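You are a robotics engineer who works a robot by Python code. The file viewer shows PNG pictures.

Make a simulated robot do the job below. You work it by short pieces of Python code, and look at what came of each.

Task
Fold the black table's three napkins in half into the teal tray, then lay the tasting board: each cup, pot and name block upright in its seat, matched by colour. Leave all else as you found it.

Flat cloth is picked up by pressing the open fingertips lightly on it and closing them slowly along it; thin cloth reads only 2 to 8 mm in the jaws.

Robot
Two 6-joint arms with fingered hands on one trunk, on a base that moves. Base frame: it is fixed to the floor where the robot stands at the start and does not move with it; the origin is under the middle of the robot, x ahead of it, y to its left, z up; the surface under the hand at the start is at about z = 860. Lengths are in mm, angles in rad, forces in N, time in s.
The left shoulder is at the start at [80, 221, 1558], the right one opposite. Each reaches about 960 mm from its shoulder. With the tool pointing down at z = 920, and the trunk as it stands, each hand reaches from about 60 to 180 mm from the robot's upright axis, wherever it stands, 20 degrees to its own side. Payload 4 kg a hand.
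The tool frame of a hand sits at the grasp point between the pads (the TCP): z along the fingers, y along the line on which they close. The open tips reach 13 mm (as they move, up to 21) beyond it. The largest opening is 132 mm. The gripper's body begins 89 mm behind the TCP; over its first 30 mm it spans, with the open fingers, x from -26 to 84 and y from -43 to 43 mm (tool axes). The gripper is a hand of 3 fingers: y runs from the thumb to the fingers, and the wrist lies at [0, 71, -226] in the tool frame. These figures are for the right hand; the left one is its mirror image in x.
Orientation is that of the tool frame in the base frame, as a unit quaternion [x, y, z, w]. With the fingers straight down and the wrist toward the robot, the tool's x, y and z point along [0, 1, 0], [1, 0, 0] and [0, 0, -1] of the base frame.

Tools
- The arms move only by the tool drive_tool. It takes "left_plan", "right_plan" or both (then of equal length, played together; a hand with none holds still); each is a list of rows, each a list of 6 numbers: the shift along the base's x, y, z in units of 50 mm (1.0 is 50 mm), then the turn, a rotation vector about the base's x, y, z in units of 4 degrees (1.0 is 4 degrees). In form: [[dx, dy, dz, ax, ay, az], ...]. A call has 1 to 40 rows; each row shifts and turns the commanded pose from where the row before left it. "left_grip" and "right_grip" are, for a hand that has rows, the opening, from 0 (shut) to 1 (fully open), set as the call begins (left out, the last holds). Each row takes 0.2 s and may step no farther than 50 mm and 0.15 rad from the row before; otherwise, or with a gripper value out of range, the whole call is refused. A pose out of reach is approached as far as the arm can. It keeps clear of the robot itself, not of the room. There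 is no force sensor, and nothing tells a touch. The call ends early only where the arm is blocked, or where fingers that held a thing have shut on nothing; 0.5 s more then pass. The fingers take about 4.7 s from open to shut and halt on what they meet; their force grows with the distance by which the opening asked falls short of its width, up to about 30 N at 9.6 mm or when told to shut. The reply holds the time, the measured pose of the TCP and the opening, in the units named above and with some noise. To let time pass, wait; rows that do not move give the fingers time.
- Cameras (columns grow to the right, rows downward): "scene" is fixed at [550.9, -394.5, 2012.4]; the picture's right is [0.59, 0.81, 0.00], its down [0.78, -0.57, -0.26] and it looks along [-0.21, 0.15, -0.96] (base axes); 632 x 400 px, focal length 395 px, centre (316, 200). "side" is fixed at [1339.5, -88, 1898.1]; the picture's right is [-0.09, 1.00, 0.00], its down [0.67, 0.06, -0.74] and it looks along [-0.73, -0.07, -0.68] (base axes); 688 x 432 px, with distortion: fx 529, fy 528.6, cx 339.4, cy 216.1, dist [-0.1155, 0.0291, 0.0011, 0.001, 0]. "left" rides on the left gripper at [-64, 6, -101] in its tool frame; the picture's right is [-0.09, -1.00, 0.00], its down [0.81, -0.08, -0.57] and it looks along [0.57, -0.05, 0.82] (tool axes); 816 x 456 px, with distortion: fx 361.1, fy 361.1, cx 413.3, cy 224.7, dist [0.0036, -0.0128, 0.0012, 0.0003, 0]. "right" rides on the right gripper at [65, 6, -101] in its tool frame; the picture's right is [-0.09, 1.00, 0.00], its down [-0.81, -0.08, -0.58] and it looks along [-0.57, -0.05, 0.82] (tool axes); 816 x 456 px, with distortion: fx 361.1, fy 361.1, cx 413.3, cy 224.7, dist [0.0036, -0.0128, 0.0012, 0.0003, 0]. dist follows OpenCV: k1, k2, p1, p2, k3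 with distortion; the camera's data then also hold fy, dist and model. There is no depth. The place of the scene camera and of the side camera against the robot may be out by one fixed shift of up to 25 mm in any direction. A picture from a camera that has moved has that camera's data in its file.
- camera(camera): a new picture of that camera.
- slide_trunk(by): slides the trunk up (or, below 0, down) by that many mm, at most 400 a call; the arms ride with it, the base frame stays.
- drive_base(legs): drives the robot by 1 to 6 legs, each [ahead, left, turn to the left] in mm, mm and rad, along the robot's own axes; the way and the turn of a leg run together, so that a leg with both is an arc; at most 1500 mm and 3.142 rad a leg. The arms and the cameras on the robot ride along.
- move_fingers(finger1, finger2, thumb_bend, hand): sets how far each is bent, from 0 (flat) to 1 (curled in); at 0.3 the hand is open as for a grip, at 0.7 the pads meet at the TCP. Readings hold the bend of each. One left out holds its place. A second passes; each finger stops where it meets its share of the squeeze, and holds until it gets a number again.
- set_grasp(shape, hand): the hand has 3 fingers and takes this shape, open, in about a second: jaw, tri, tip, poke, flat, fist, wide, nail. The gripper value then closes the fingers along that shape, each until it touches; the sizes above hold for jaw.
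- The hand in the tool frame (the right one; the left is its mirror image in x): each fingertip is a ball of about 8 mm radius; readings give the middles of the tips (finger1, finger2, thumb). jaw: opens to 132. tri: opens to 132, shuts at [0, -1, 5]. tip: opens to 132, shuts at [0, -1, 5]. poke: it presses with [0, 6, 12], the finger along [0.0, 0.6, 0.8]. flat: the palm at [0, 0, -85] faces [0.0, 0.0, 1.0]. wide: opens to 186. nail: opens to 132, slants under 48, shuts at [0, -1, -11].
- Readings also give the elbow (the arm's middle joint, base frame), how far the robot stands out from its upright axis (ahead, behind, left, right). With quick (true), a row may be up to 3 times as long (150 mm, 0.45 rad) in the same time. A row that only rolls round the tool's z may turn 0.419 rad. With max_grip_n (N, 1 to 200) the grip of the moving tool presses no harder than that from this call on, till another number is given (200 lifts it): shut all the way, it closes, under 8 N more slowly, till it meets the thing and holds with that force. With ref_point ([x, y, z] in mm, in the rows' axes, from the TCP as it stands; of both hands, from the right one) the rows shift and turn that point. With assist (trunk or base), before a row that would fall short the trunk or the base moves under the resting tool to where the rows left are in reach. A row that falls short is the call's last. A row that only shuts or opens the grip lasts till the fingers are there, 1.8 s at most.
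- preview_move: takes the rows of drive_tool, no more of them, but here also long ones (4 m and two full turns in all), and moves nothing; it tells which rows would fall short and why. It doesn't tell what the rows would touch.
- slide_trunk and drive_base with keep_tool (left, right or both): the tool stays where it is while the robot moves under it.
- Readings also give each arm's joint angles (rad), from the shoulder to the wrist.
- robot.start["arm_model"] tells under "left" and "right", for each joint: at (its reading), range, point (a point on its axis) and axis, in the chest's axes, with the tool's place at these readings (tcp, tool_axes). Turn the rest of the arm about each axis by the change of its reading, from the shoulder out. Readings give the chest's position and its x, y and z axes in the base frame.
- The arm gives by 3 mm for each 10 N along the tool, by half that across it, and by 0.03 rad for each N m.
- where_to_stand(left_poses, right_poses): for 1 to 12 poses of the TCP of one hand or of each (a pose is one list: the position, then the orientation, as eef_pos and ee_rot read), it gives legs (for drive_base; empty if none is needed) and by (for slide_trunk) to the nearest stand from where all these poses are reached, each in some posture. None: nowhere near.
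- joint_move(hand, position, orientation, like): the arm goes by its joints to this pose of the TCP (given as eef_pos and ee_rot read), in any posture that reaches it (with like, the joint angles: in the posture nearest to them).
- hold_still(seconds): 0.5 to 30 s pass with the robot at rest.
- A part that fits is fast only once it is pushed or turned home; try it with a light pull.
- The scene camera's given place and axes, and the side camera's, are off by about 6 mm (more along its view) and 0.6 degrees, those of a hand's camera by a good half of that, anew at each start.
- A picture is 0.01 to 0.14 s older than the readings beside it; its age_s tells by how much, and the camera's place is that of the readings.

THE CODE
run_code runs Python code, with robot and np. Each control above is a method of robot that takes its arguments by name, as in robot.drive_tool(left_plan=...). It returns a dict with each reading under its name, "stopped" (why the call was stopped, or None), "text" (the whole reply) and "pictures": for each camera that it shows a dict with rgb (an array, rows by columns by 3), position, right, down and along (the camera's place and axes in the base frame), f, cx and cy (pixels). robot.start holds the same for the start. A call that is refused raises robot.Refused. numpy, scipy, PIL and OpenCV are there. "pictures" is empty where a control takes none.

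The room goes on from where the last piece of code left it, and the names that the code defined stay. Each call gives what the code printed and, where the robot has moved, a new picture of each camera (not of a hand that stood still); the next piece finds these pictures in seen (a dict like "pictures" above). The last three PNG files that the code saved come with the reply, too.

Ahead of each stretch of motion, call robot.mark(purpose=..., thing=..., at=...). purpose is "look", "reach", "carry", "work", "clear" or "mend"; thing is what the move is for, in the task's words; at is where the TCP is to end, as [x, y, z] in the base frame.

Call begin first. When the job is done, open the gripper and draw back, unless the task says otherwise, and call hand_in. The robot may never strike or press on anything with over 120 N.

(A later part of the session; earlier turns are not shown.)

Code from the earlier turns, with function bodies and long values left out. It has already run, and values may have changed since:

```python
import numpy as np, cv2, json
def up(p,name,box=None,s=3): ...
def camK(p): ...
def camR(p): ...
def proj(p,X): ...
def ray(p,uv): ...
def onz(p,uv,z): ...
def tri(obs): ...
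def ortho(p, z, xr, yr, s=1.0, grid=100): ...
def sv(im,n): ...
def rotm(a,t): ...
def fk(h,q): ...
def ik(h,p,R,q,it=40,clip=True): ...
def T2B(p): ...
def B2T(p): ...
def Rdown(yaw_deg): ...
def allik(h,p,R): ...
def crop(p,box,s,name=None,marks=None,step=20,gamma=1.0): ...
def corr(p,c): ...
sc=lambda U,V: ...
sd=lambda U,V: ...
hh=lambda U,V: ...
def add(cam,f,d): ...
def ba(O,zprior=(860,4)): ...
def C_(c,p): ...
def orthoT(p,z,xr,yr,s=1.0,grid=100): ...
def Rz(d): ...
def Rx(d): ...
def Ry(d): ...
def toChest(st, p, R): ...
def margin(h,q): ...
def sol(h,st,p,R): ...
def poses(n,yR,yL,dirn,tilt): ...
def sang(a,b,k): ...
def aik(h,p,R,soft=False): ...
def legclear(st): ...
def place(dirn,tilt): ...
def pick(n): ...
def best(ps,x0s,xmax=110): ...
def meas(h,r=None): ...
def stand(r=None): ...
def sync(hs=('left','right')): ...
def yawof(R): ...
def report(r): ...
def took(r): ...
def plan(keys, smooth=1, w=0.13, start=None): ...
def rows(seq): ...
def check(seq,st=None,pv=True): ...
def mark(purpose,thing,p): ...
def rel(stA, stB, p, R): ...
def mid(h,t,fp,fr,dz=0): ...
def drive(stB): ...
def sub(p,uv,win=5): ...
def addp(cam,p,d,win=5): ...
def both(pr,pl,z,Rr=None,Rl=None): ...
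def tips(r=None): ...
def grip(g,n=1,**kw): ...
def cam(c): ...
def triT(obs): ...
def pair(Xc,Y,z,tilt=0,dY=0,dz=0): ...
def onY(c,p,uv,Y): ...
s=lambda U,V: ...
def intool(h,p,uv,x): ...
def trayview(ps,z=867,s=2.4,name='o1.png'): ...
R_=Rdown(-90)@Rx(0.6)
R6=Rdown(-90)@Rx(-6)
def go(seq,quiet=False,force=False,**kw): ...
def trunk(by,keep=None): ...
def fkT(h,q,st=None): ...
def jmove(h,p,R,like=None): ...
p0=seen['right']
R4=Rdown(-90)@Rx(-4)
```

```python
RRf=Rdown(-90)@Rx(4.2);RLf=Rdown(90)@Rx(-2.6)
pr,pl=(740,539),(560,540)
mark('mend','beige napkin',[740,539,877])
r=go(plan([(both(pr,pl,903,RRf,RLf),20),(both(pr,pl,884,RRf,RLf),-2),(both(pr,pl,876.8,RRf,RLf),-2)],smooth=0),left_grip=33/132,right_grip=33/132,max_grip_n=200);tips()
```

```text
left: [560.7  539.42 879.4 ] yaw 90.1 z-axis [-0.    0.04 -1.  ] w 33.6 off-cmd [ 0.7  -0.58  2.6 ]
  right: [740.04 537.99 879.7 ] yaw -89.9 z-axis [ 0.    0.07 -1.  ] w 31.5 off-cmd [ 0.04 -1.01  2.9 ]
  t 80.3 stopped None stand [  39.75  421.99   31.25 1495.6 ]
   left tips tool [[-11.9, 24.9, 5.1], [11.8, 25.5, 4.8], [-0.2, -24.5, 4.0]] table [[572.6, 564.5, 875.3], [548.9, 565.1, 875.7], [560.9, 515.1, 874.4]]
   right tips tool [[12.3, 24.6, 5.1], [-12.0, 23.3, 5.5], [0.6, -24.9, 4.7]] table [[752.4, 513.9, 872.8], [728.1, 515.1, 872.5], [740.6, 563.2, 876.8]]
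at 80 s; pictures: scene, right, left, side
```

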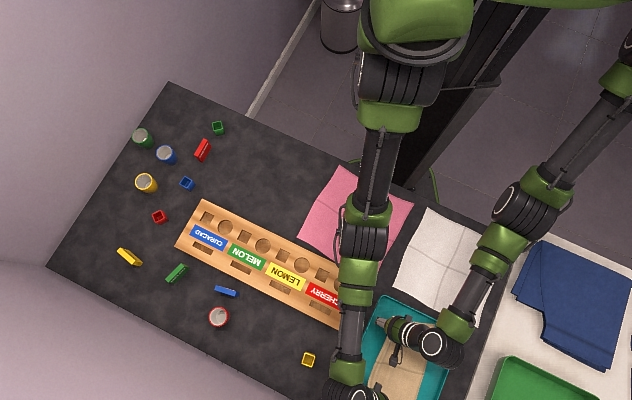

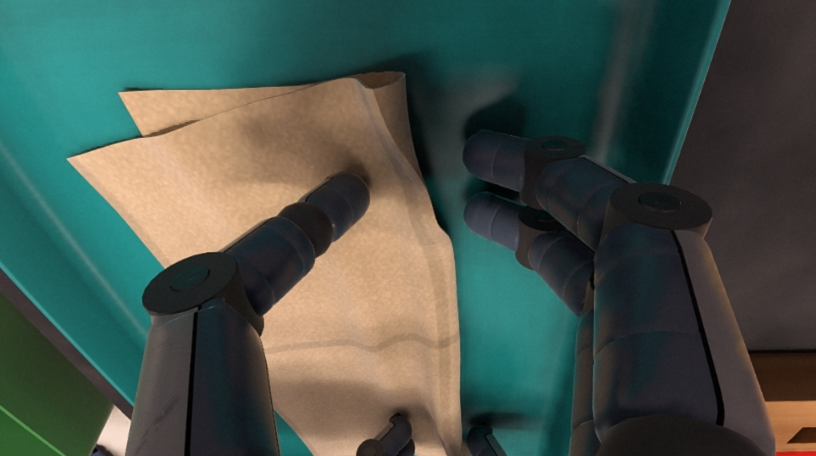

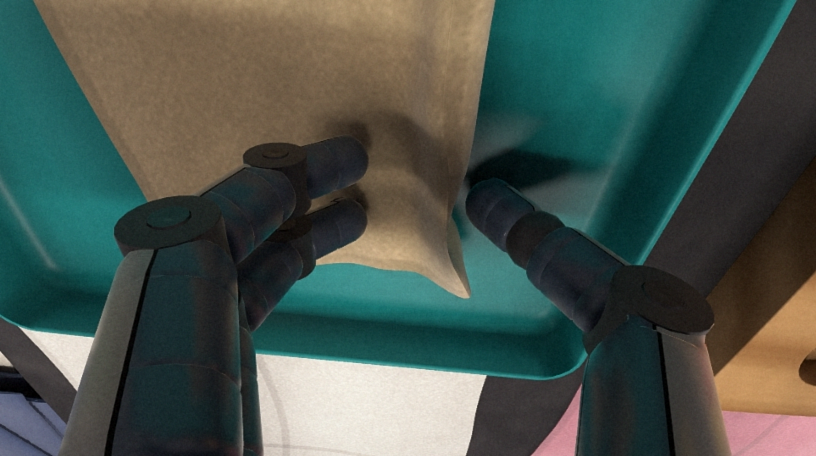

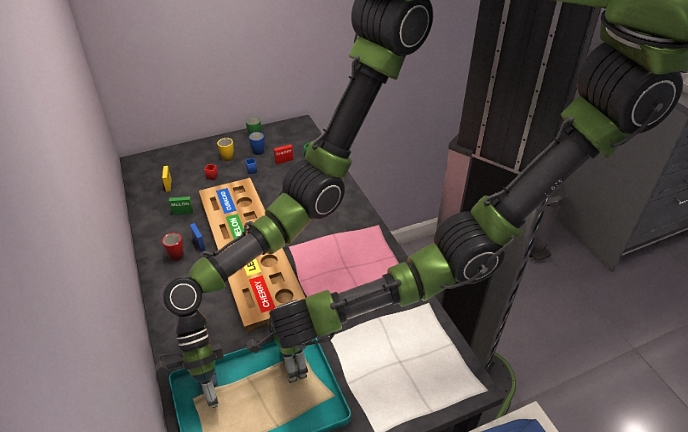

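```python
r=go(plan([(both(pr,pl,877.8,RRf,RLf),-1),(both(pr,pl,877.8,RRf,RLf),-8)],smooth=0),left_grip=0,right_grip=0,max_grip_n=12);tips()
a=np.hstack([crop(cam('right'),(320,60,560,260),3.5,gamma=.7),crop(cam('left'),(300,110,540,310),3.5,gamma=.7)]);sv(a,'a.png')
```

```text
left: [561.25 539.81 880.3 ] yaw 90.2 z-axis [-0.    0.04 -1.  ] w 0.0 off-cmd [ 1.25 -0.19  2.5 ]
  right: [739.75 538.71 879.8 ] yaw -89.9 z-axis [-0.    0.08 -1.  ] w 0.0 off-cmd [-0.25 -0.29  2.  ]
  t 82.7 stopped None stand [  39.67  422.03   31.25 1495.4 ]
   left tips tool [[-11.6, 4.1, 6.2], [11.6, 4.9, 5.6], [-0.2, -9.4, 5.4]] table [[572.8, 544.2, 874.3], [549.6, 544.9, 874.9], [561.5, 530.7, 874.5]]
   right tips tool [[12.2, 6.4, 6.7], [-11.9, 5.9, 5.3], [0.9, -6.2, 4.6]] table [[751.9, 532.9, 872.6], [727.9, 533.2, 874.1], [740.6, 545.2, 875.7]]
at 83 s; pictures: scene, right, left, side, a.png
```

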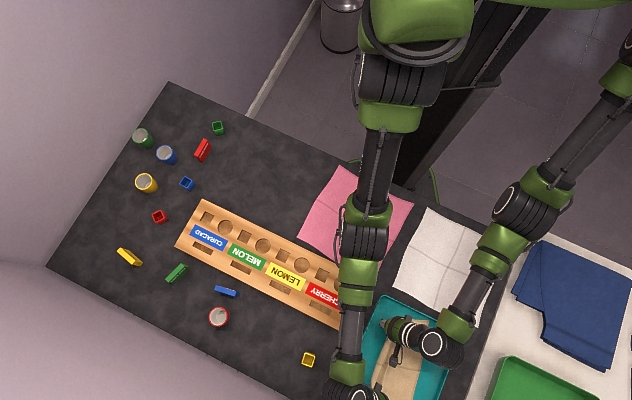

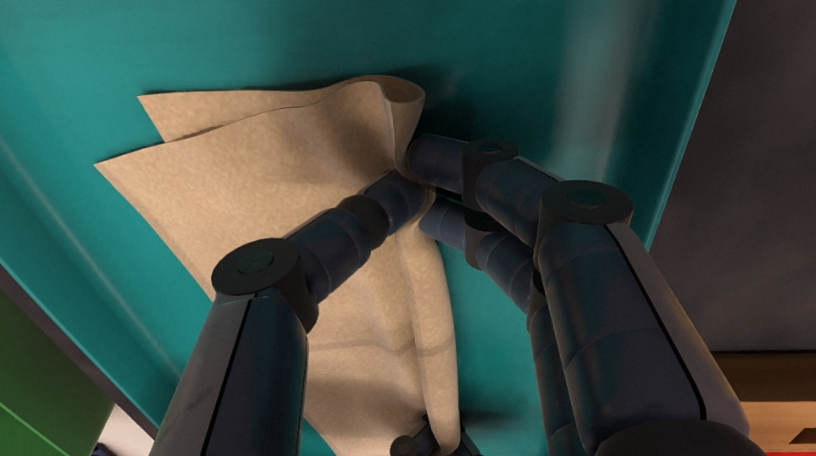

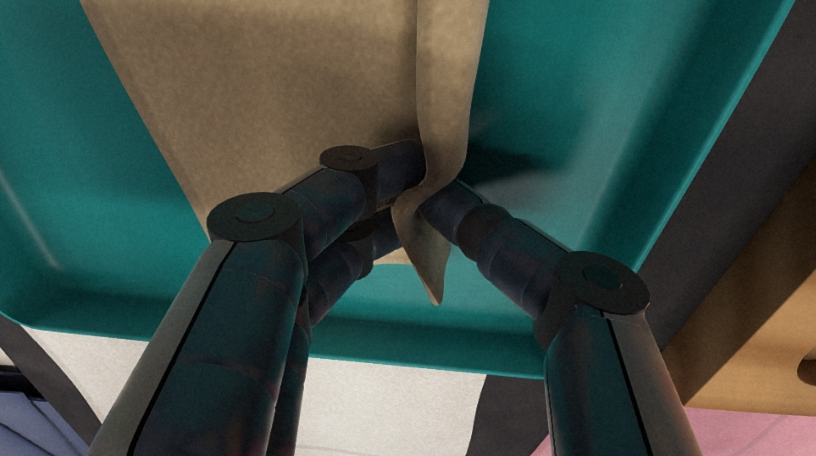

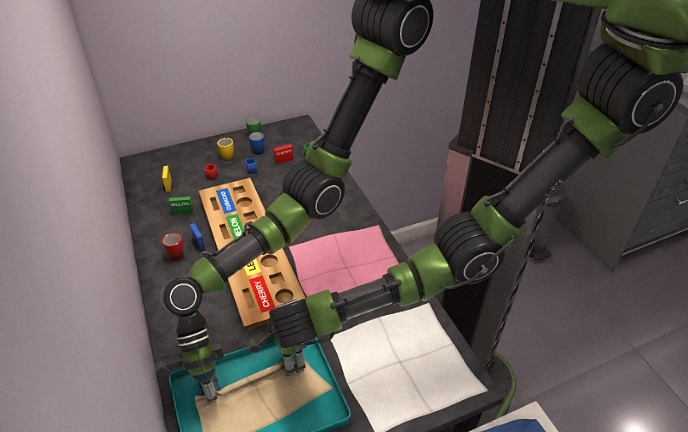

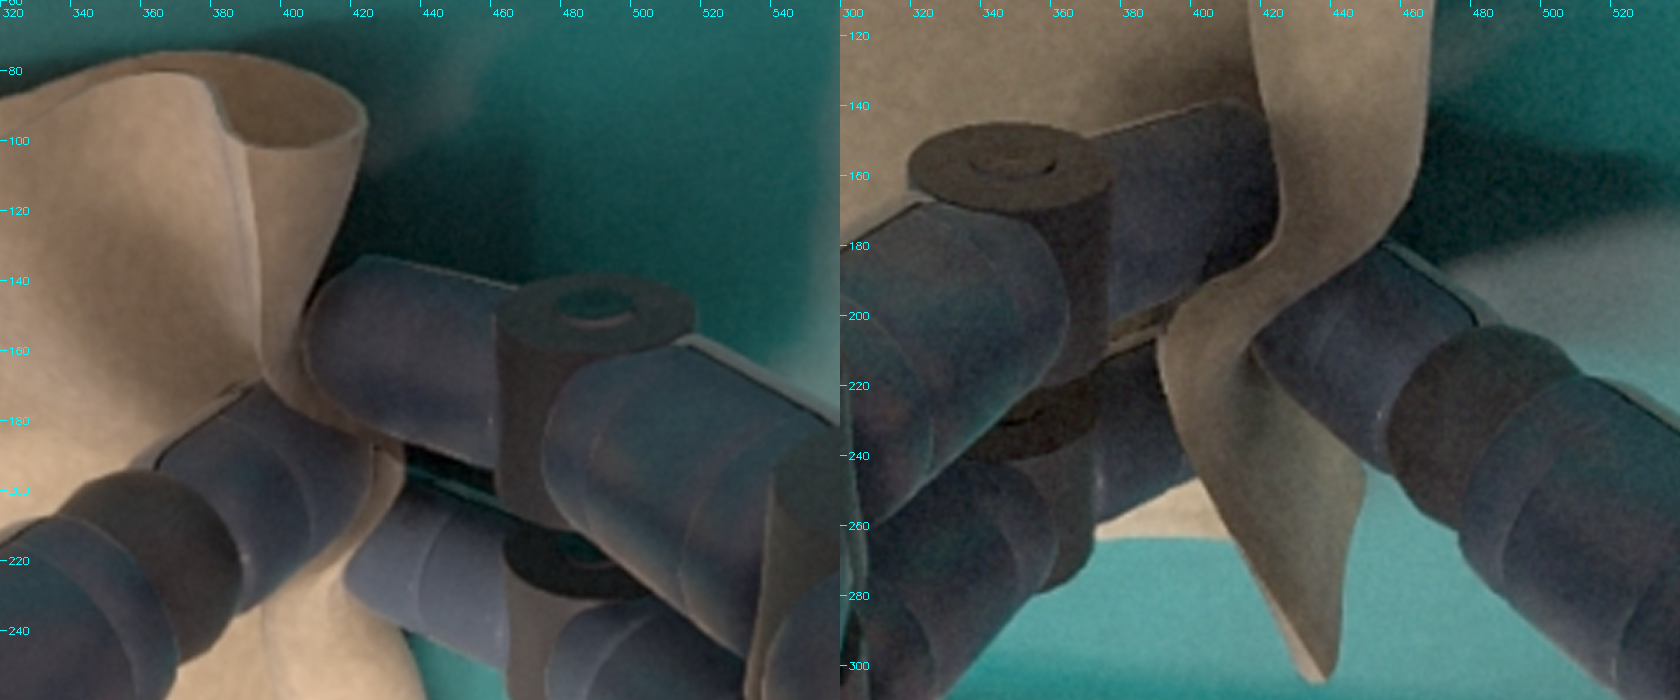

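```python
DX=180
mark('mend','beige napkin',[740,515,1025])
seq=plan([(pair(650,541,895),8),(pair(650,525,1000),22),(pair(650,510,1025),15)]);check(seq,pv=False)
r=go(seq);tips()
P7={c:cam(c) for c in('side','scene','right','left')}
sv(np.hstack([crop(P7['side'],(150,260,350,420),4.5),crop(P7['right'],(330,0,530,160),4.5)]),'b.png')
```

```text
left 12 rows; q min [-0.67  0.53  0.82  0.66 -1.7   1.54] max [-0.62  0.58  1.29  0.7  -1.38  1.84] maxstep 0.08
  right 12 rows; q min [ 0.19  0.47  0.94  0.65 -1.63  1.71] max [ 0.24  0.5   1.42  0.77 -1.24  2.01] maxstep 0.08
  left: [ 560.63  509.27 1025.3 ] yaw 90.1 z-axis [ 0.  0. -1.] w 0.0 off-cmd [ 0.63 -0.73  0.3 ]
  right: [ 739.55  508.97 1024.7 ] yaw -89.8 z-axis [-0.  0. -1.] w 0.0 off-cmd [-0.45 -1.03 -0.3 ]
  t 85.9 stopped None stand [  39.67  422.03   31.25 1495.3 ]
   left tips tool [[-11.6, 4.1, 6.2], [12.2, 4.1, 6.4], [0.0, -8.2, 4.7]] table [[572.2, 513.4, 1019.1], [548.4, 513.4, 1018.9], [560.6, 501.1, 1020.6]]
   right tips tool [[12.2, 6.4, 6.7], [-11.9, 5.9, 5.3], [-0.4, -5.0, 4.8]] table [[751.8, 502.6, 1018.0], [727.7, 503.1, 1019.4], [739.1, 514.0, 1019.9]]
at 86 s; pictures: scene, right, left, side, b.png
```

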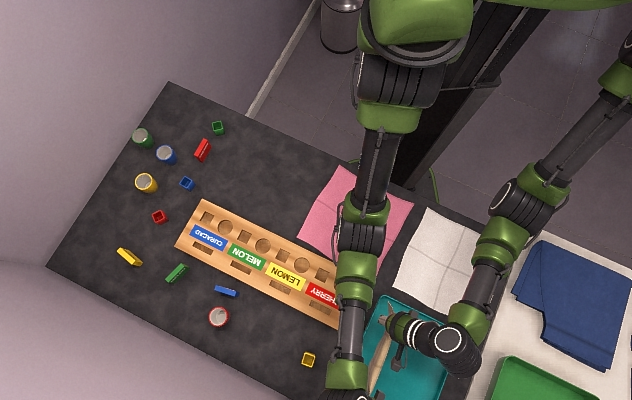

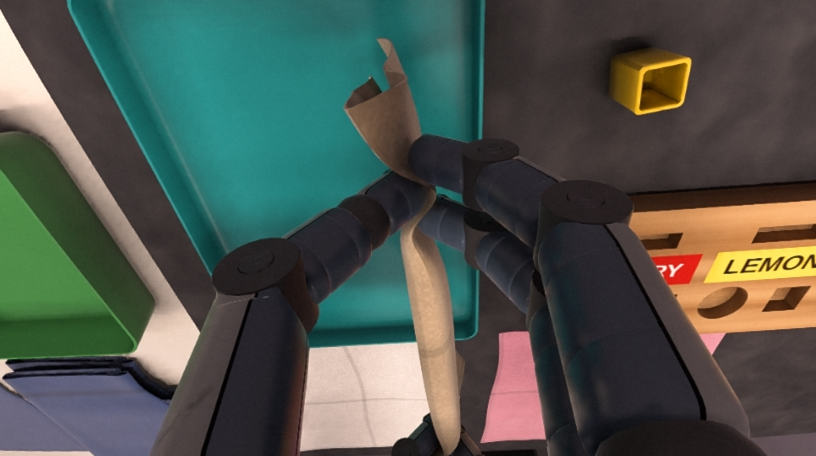

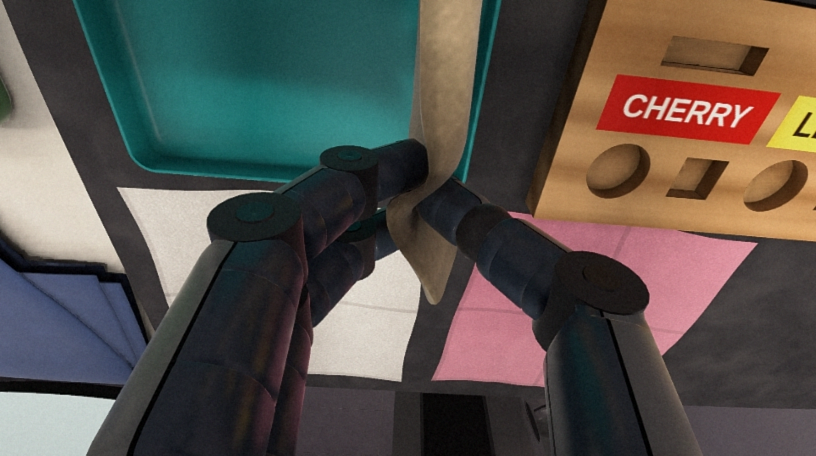

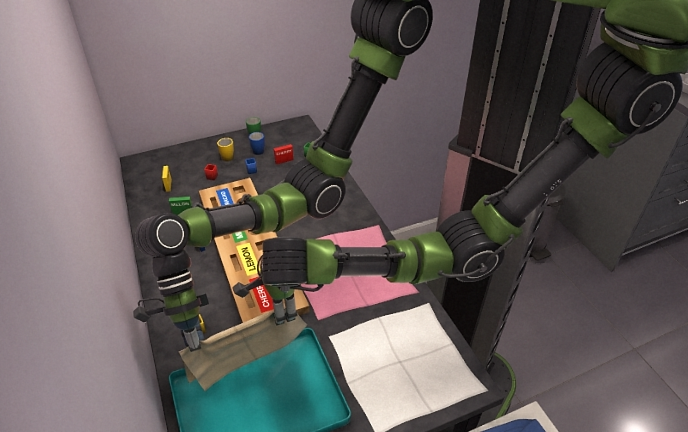

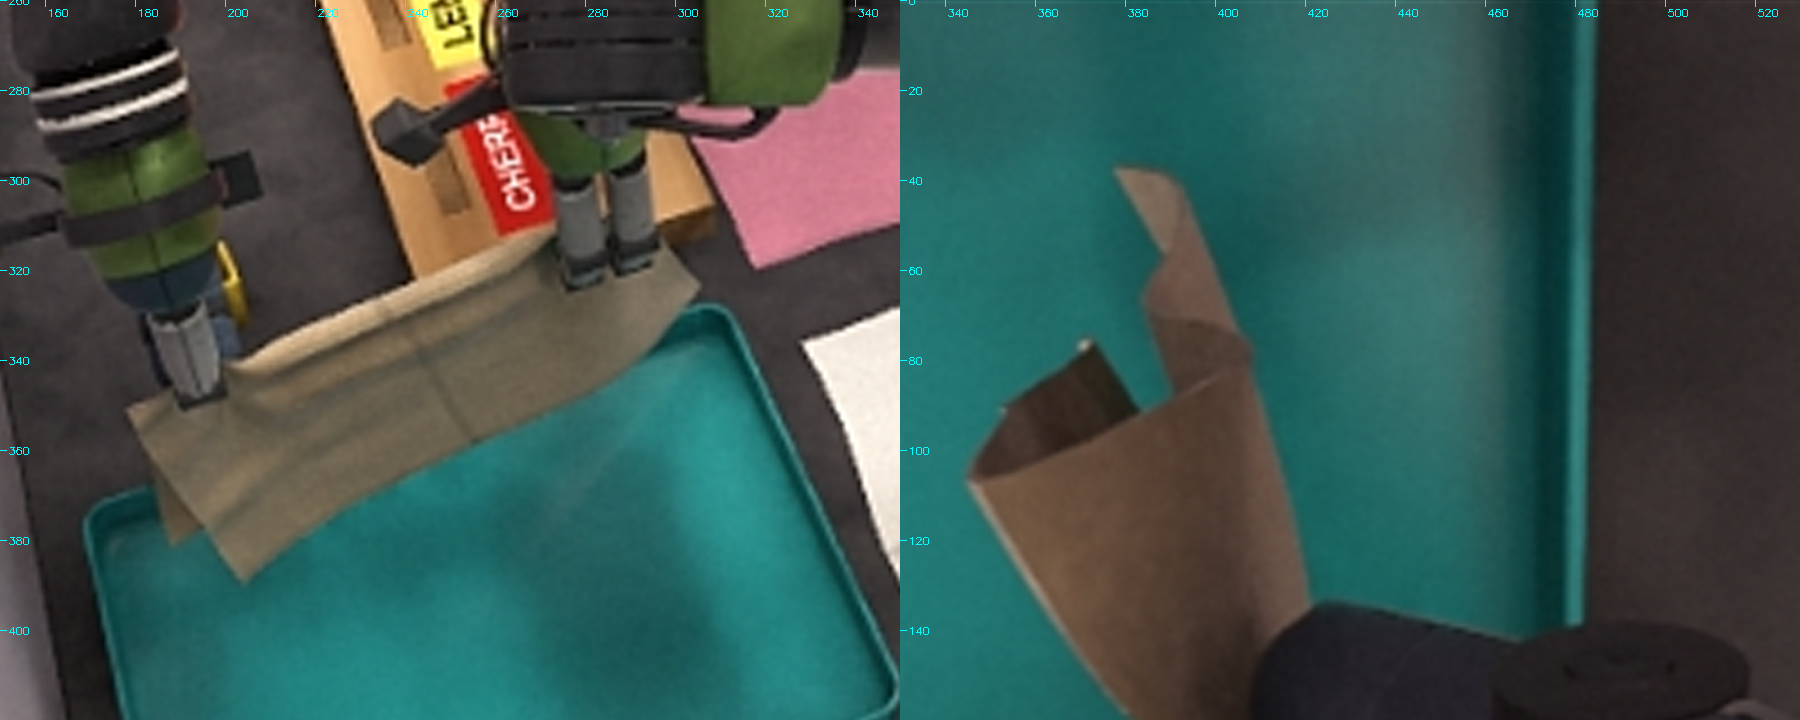

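```python
s=lambda U,V:(150+U/4.5,260+V/4.5);sr=lambda U,V:(330+(U-900)/4.5,V/4.5)
print('L far',triT([('side',P7['side'],s(245,583)),('right',P7['right'],sr(1086,342))]))
print('S far',triT([('side',P7['side'],s(172,546)),('right',P7['right'],sr(1115,168))]))
for uv in[(340,510),(477,440),(600,390),(660,335),(700,287)]:print(uv,onY('side',P7['side'],s(*uv),505),onY('side',P7['side'],s(*uv),515))
sv(np.hstack([crop(P7['scene'],(355,290,435,400),8,gamma=.7),crop(P7['left'],(350,0,530,220),4,gamma=.6)]),'a.png')
for Y,z in((620,887),(640,887)):
    k=pair(650,Y,z);print(Y,z,[sol(h,stand(),*k[h]) for h in k])
```

```text
L far (array([751.73, 535.26, 888.98]), [array([-0.3,  0.2]), array([0.6, 1.2])])
S far (array([777.08, 524.83, 922.  ]), [array([-0.3,  0.2]), array([0.5, 1.2])])
(340, 510) [700.07 505.   875.45] [700.07 515.   891.04]
(477, 440) [628.92 505.   895.23] [630.02 515.   910.51]
(600, 390) [565.88 505.   902.19] [567.95 515.   917.36]
(660, 335) [533.17 505.   930.49] [535.75 515.   945.23]
(700, 287) [511.3  505.   957.87] [514.22 515.   972.19]
620 887 [array([ 0.06,  0.65,  0.72,  0.69, -1.11,  1.82]), array([-0.48,  0.56,  0.86,  0.7 , -1.5 ,  1.43])]
640 887 [array([ 0.03,  0.7 ,  0.62,  0.7 , -1.05,  1.82]), array([-0.44,  0.57,  0.85,  0.69, -1.52,  1.4 ])]
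at 86 s; pictures: a.png
```

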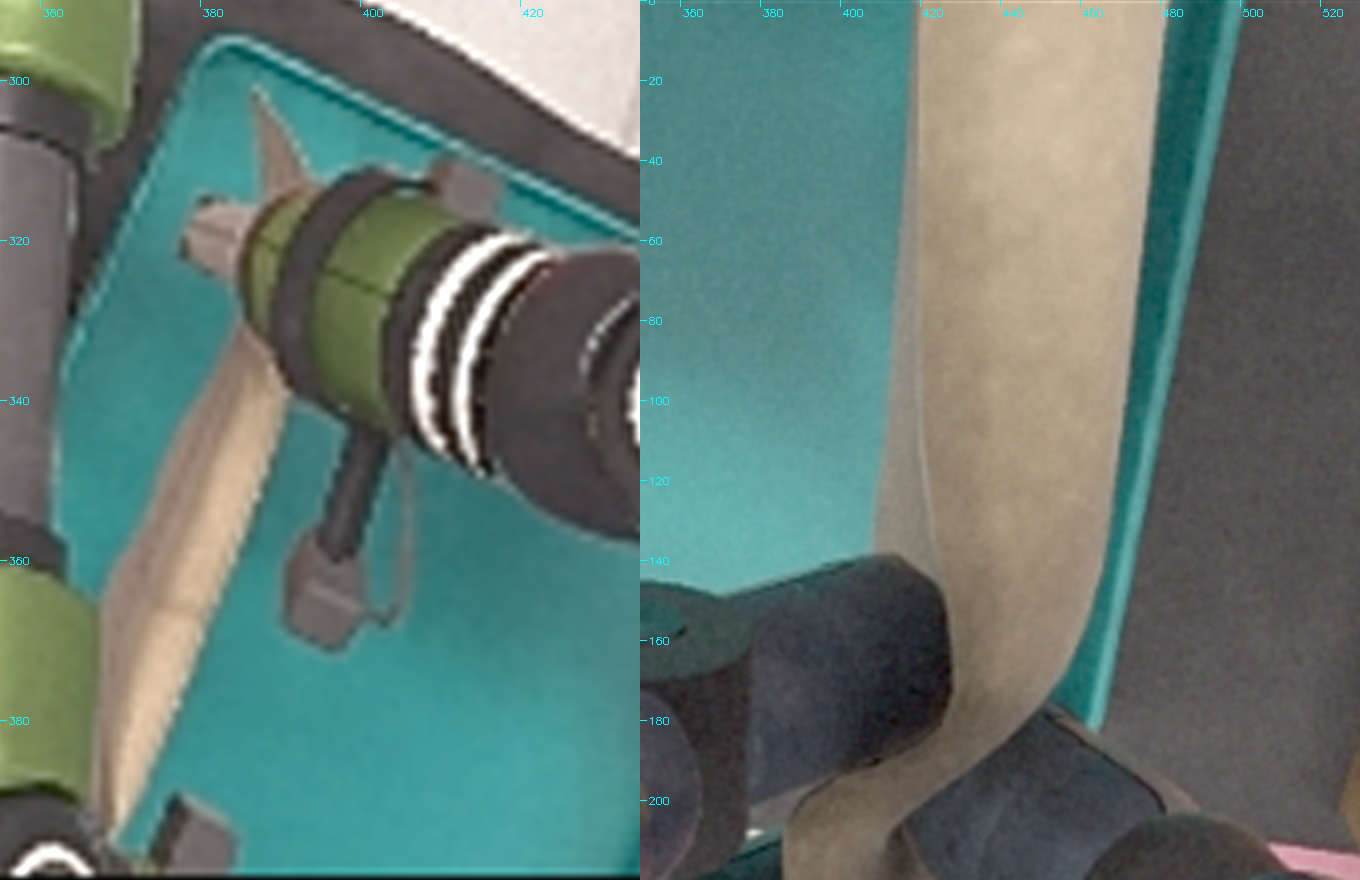

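```python
seq=plan([(pair(650,494,1006,dz=8),10),(pair(650,500,992,dz=10),8),(pair(650,538,972,dz=12),9)]);check(seq,pv=False)
r=go(seq)
trayview([('right',cam('right')),('side',cam('side'))],z=865)
```

```text
left 13 rows; q min [-0.7   0.53  1.15  0.69 -1.7   1.7 ] max [-0.62  0.55  1.29  0.7  -1.6   1.84] maxstep 0.02
  right 13 rows; q min [ 0.19  0.45  1.27  0.65 -1.63  1.95] max [ 0.26  0.48  1.42  0.67 -1.49  2.01] maxstep 0.02
  left: [560.93 537.49 965.9 ] yaw 90.2 z-axis [ 0. -0. -1.] w 0.0 off-cmd [ 0.93 -0.51 -0.1 ]
  right: [740.03 537.54 977.8 ] yaw -89.8 z-axis [-0.  0. -1.] w 0.0 off-cmd [ 0.03 -0.46 -0.2 ]
  t 89.2 stopped None stand [  39.67  422.03   31.25 1495.3 ]
at 89 s; pictures: scene, right, left, side, o1.png
```

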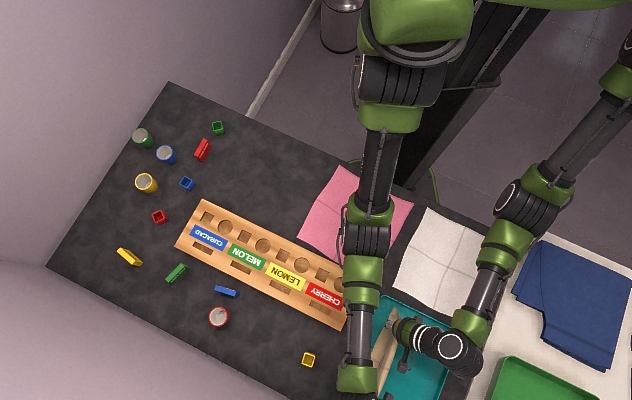

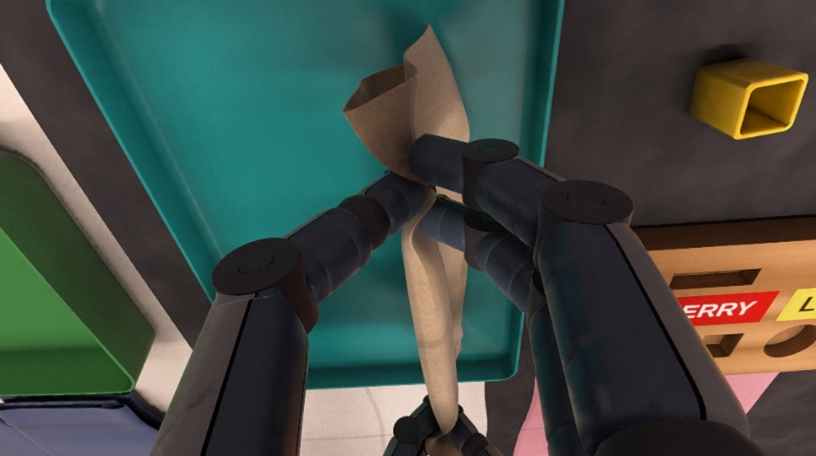

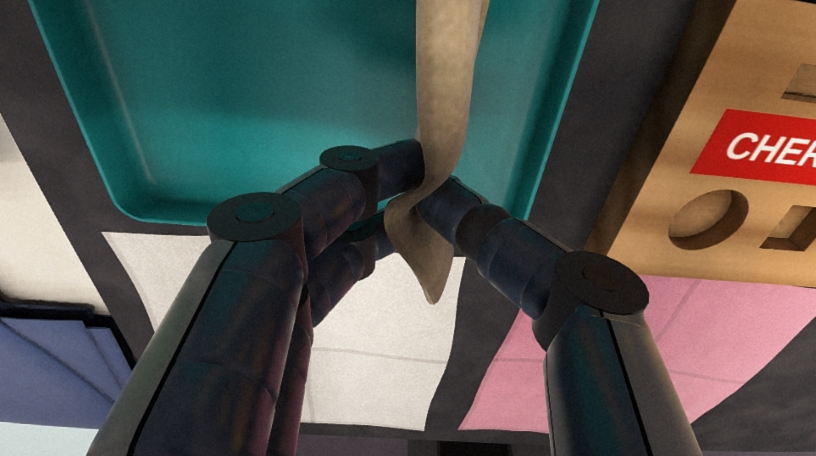

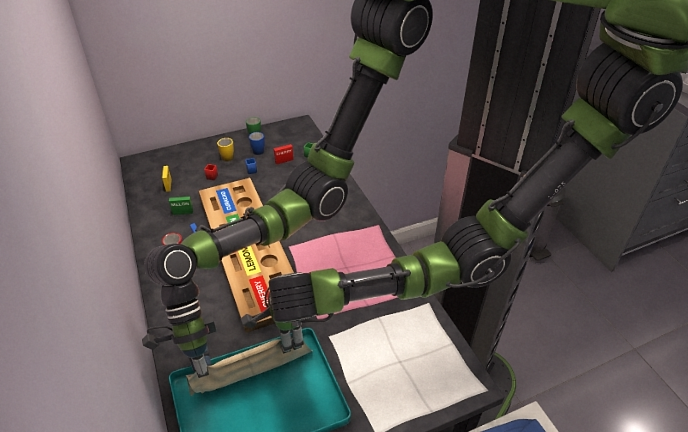

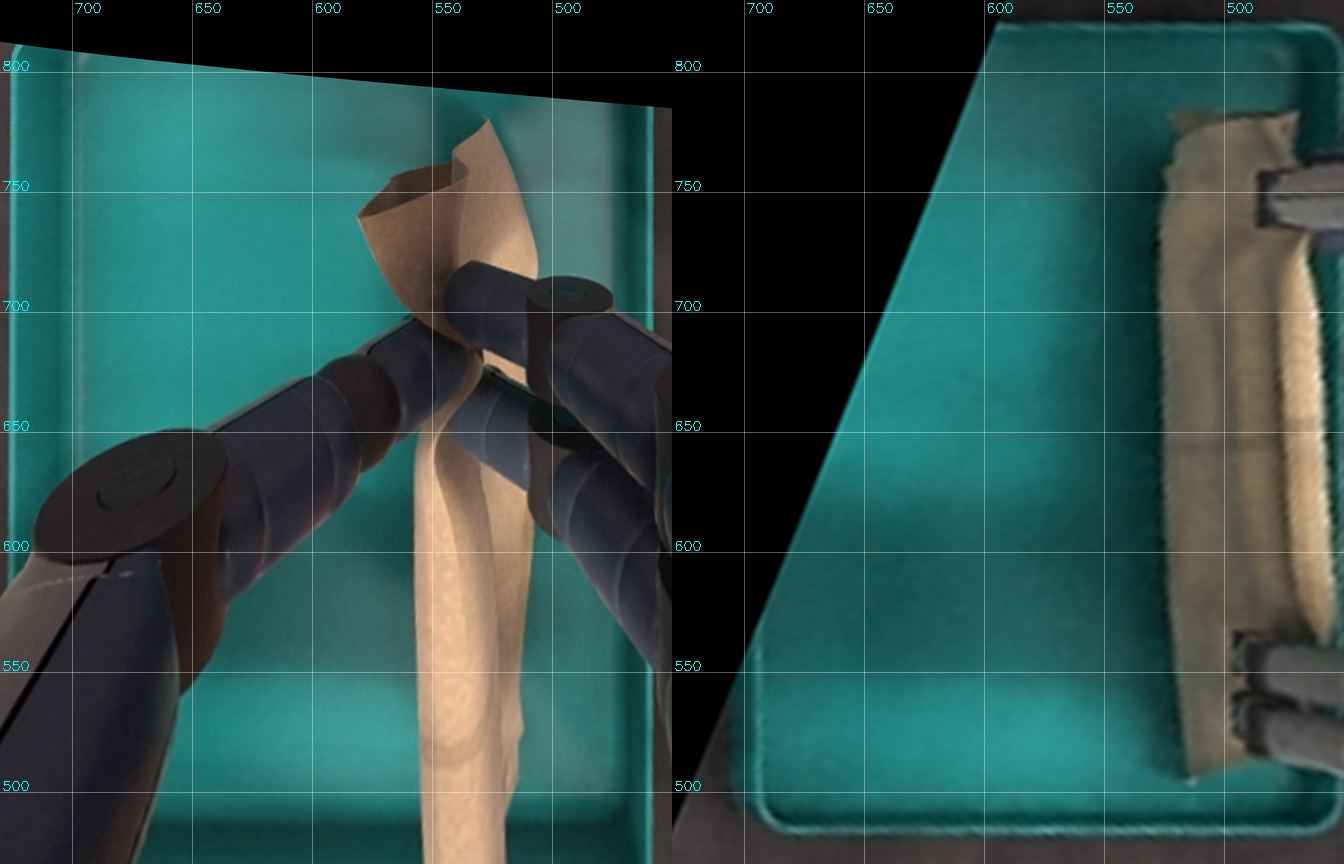

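```python
seq=plan([(pair(650,543,960,dz=10),8),(pair(650,572,922,dz=4),10)]);check(seq,pv=False)
r=go(seq)
trayview([('right',cam('right')),('left',cam('left')),('side',cam('side')),('scene',cam('scene'))],z=865)
```

```text
left 10 rows; q min [-0.62  0.53  1.01  0.7  -1.61  1.57] max [-0.56  0.53  1.15  0.7  -1.54  1.7 ] maxstep 0.02
  right 10 rows; q min [ 0.13  0.48  1.04  0.65 -1.49  1.89] max [ 0.19  0.53  1.27  0.66 -1.31  1.96] maxstep 0.03
  left: [560.64 571.9  919.8 ] yaw 90.1 z-axis [ 0. -0. -1.] w 0.0 off-cmd [ 0.64 -0.1  -0.2 ]
  right: [739.21 571.56 924.  ] yaw -89.8 z-axis [-0.  0. -1.] w 0.0 off-cmd [-0.79 -0.44  0.  ]
  t 93.1 stopped None stand [  39.67  422.03   31.25 1495.3 ]
at 93 s; pictures: scene, right, left, side, o1.png
```

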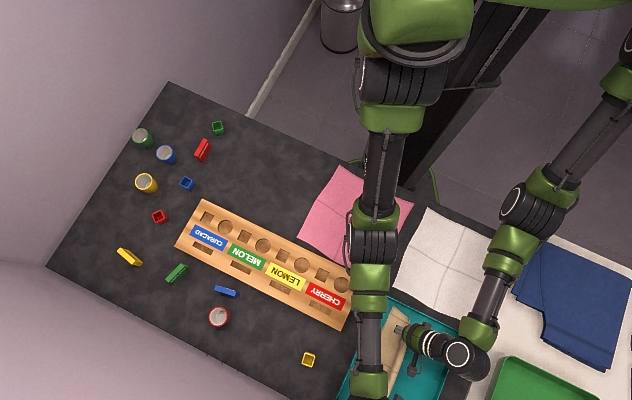

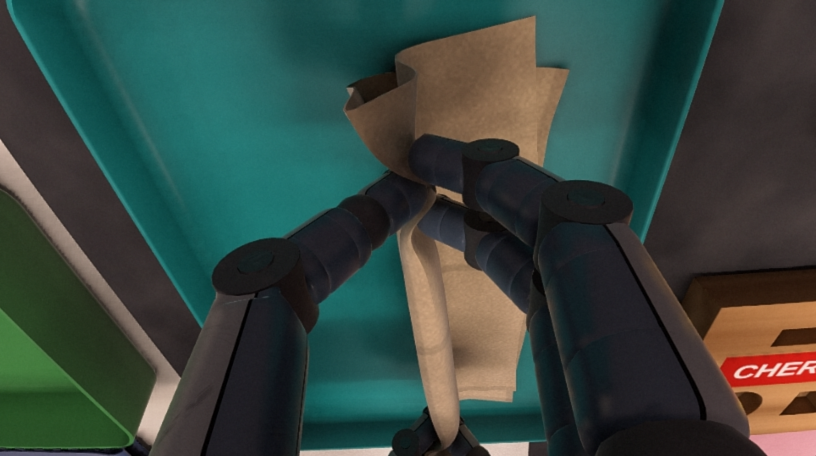

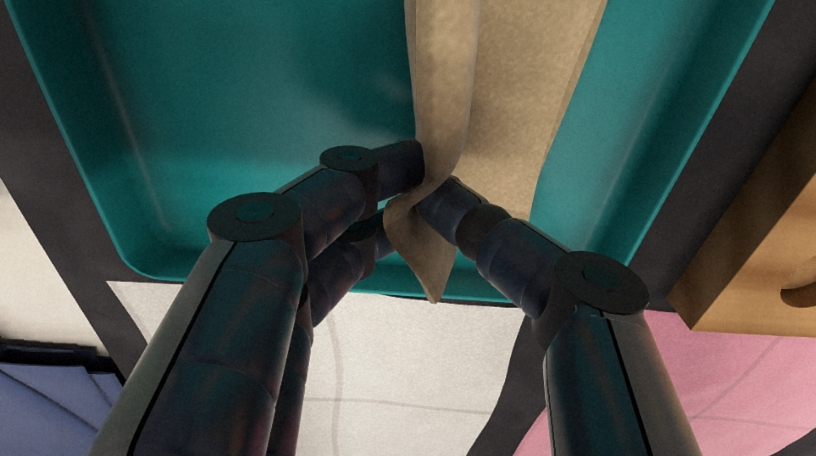

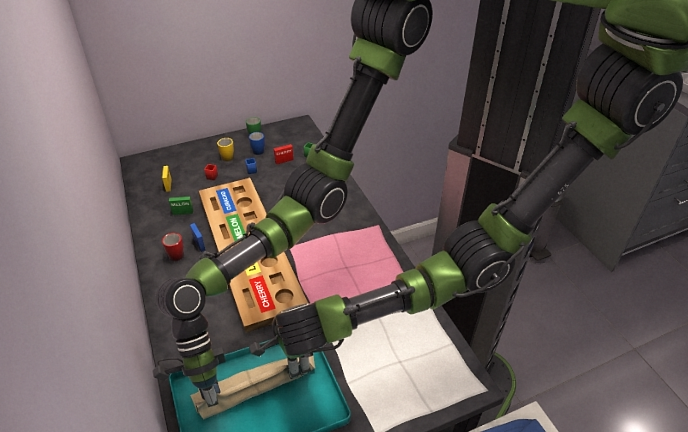

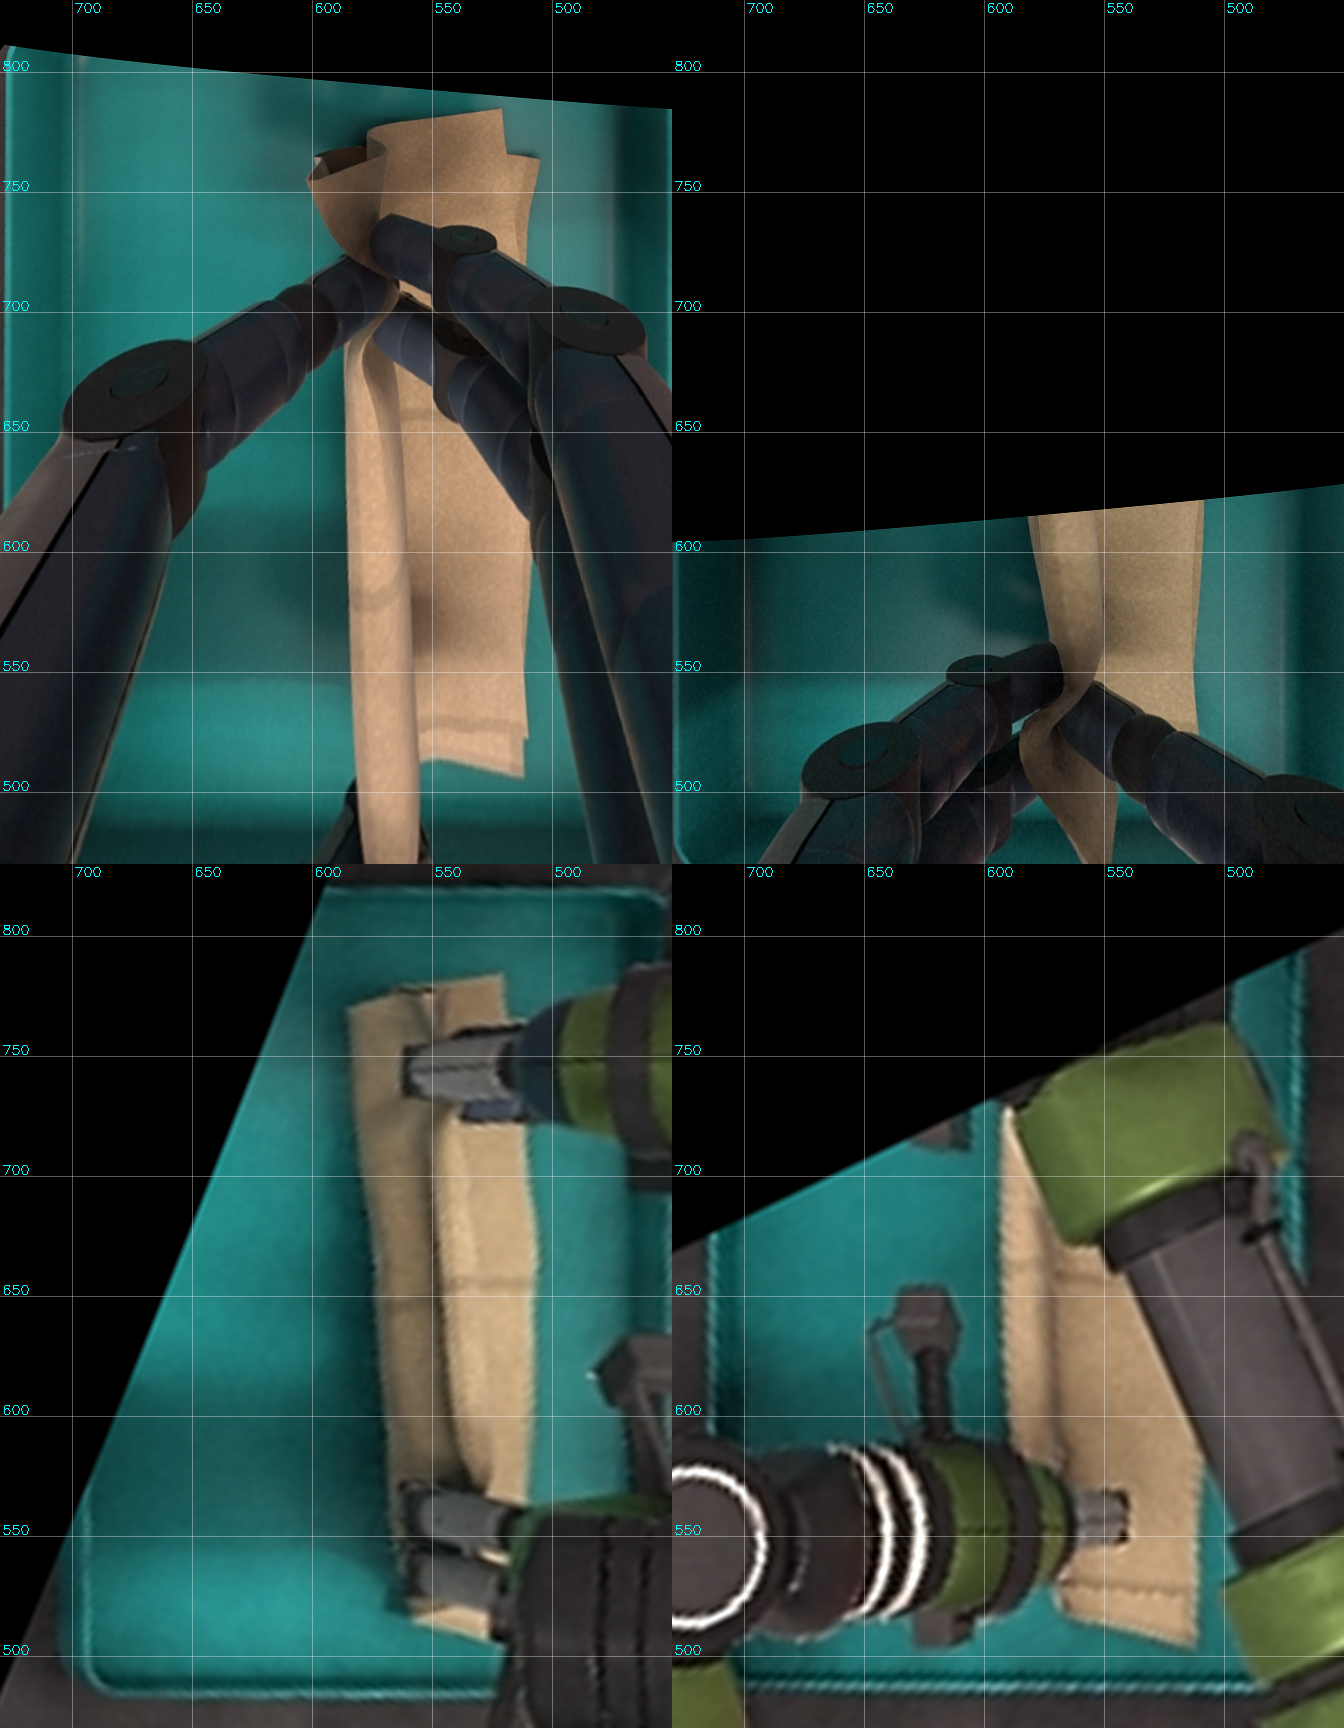

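```python
r=go(plan([(pair(646,600,891,dY=0),10)]),quiet=True)
mark('clear','beige napkin',[736,600,990])
r=go(plan([(pair(646,603,893),-3),(pair(646,612,897),-2),(pair(646,618,925),-2),(pair(644,595,990),-2)],smooth=0),left_grip=36/132,right_grip=36/132,max_grip_n=200)
trayview([('right',cam('right')),('left',cam('left')),('side',cam('side')),('scene',cam('scene'))],z=866)
```

```text
left: [554.8  595.33 989.7 ] yaw 90.2 z-axis [ 0.  0. -1.] w 36.3 off-cmd [ 0.8   0.33 -0.3 ]
  right: [733.89 594.71 990.  ] yaw -89.9 z-axis [ 0.  0. -1.] w 37.2 off-cmd [-0.11 -0.29  0.  ]
  t 97.4 stopped None stand [  39.67  422.03   31.25 1495.2 ]
at 97 s; pictures: scene, right, left, side, o1.png
```

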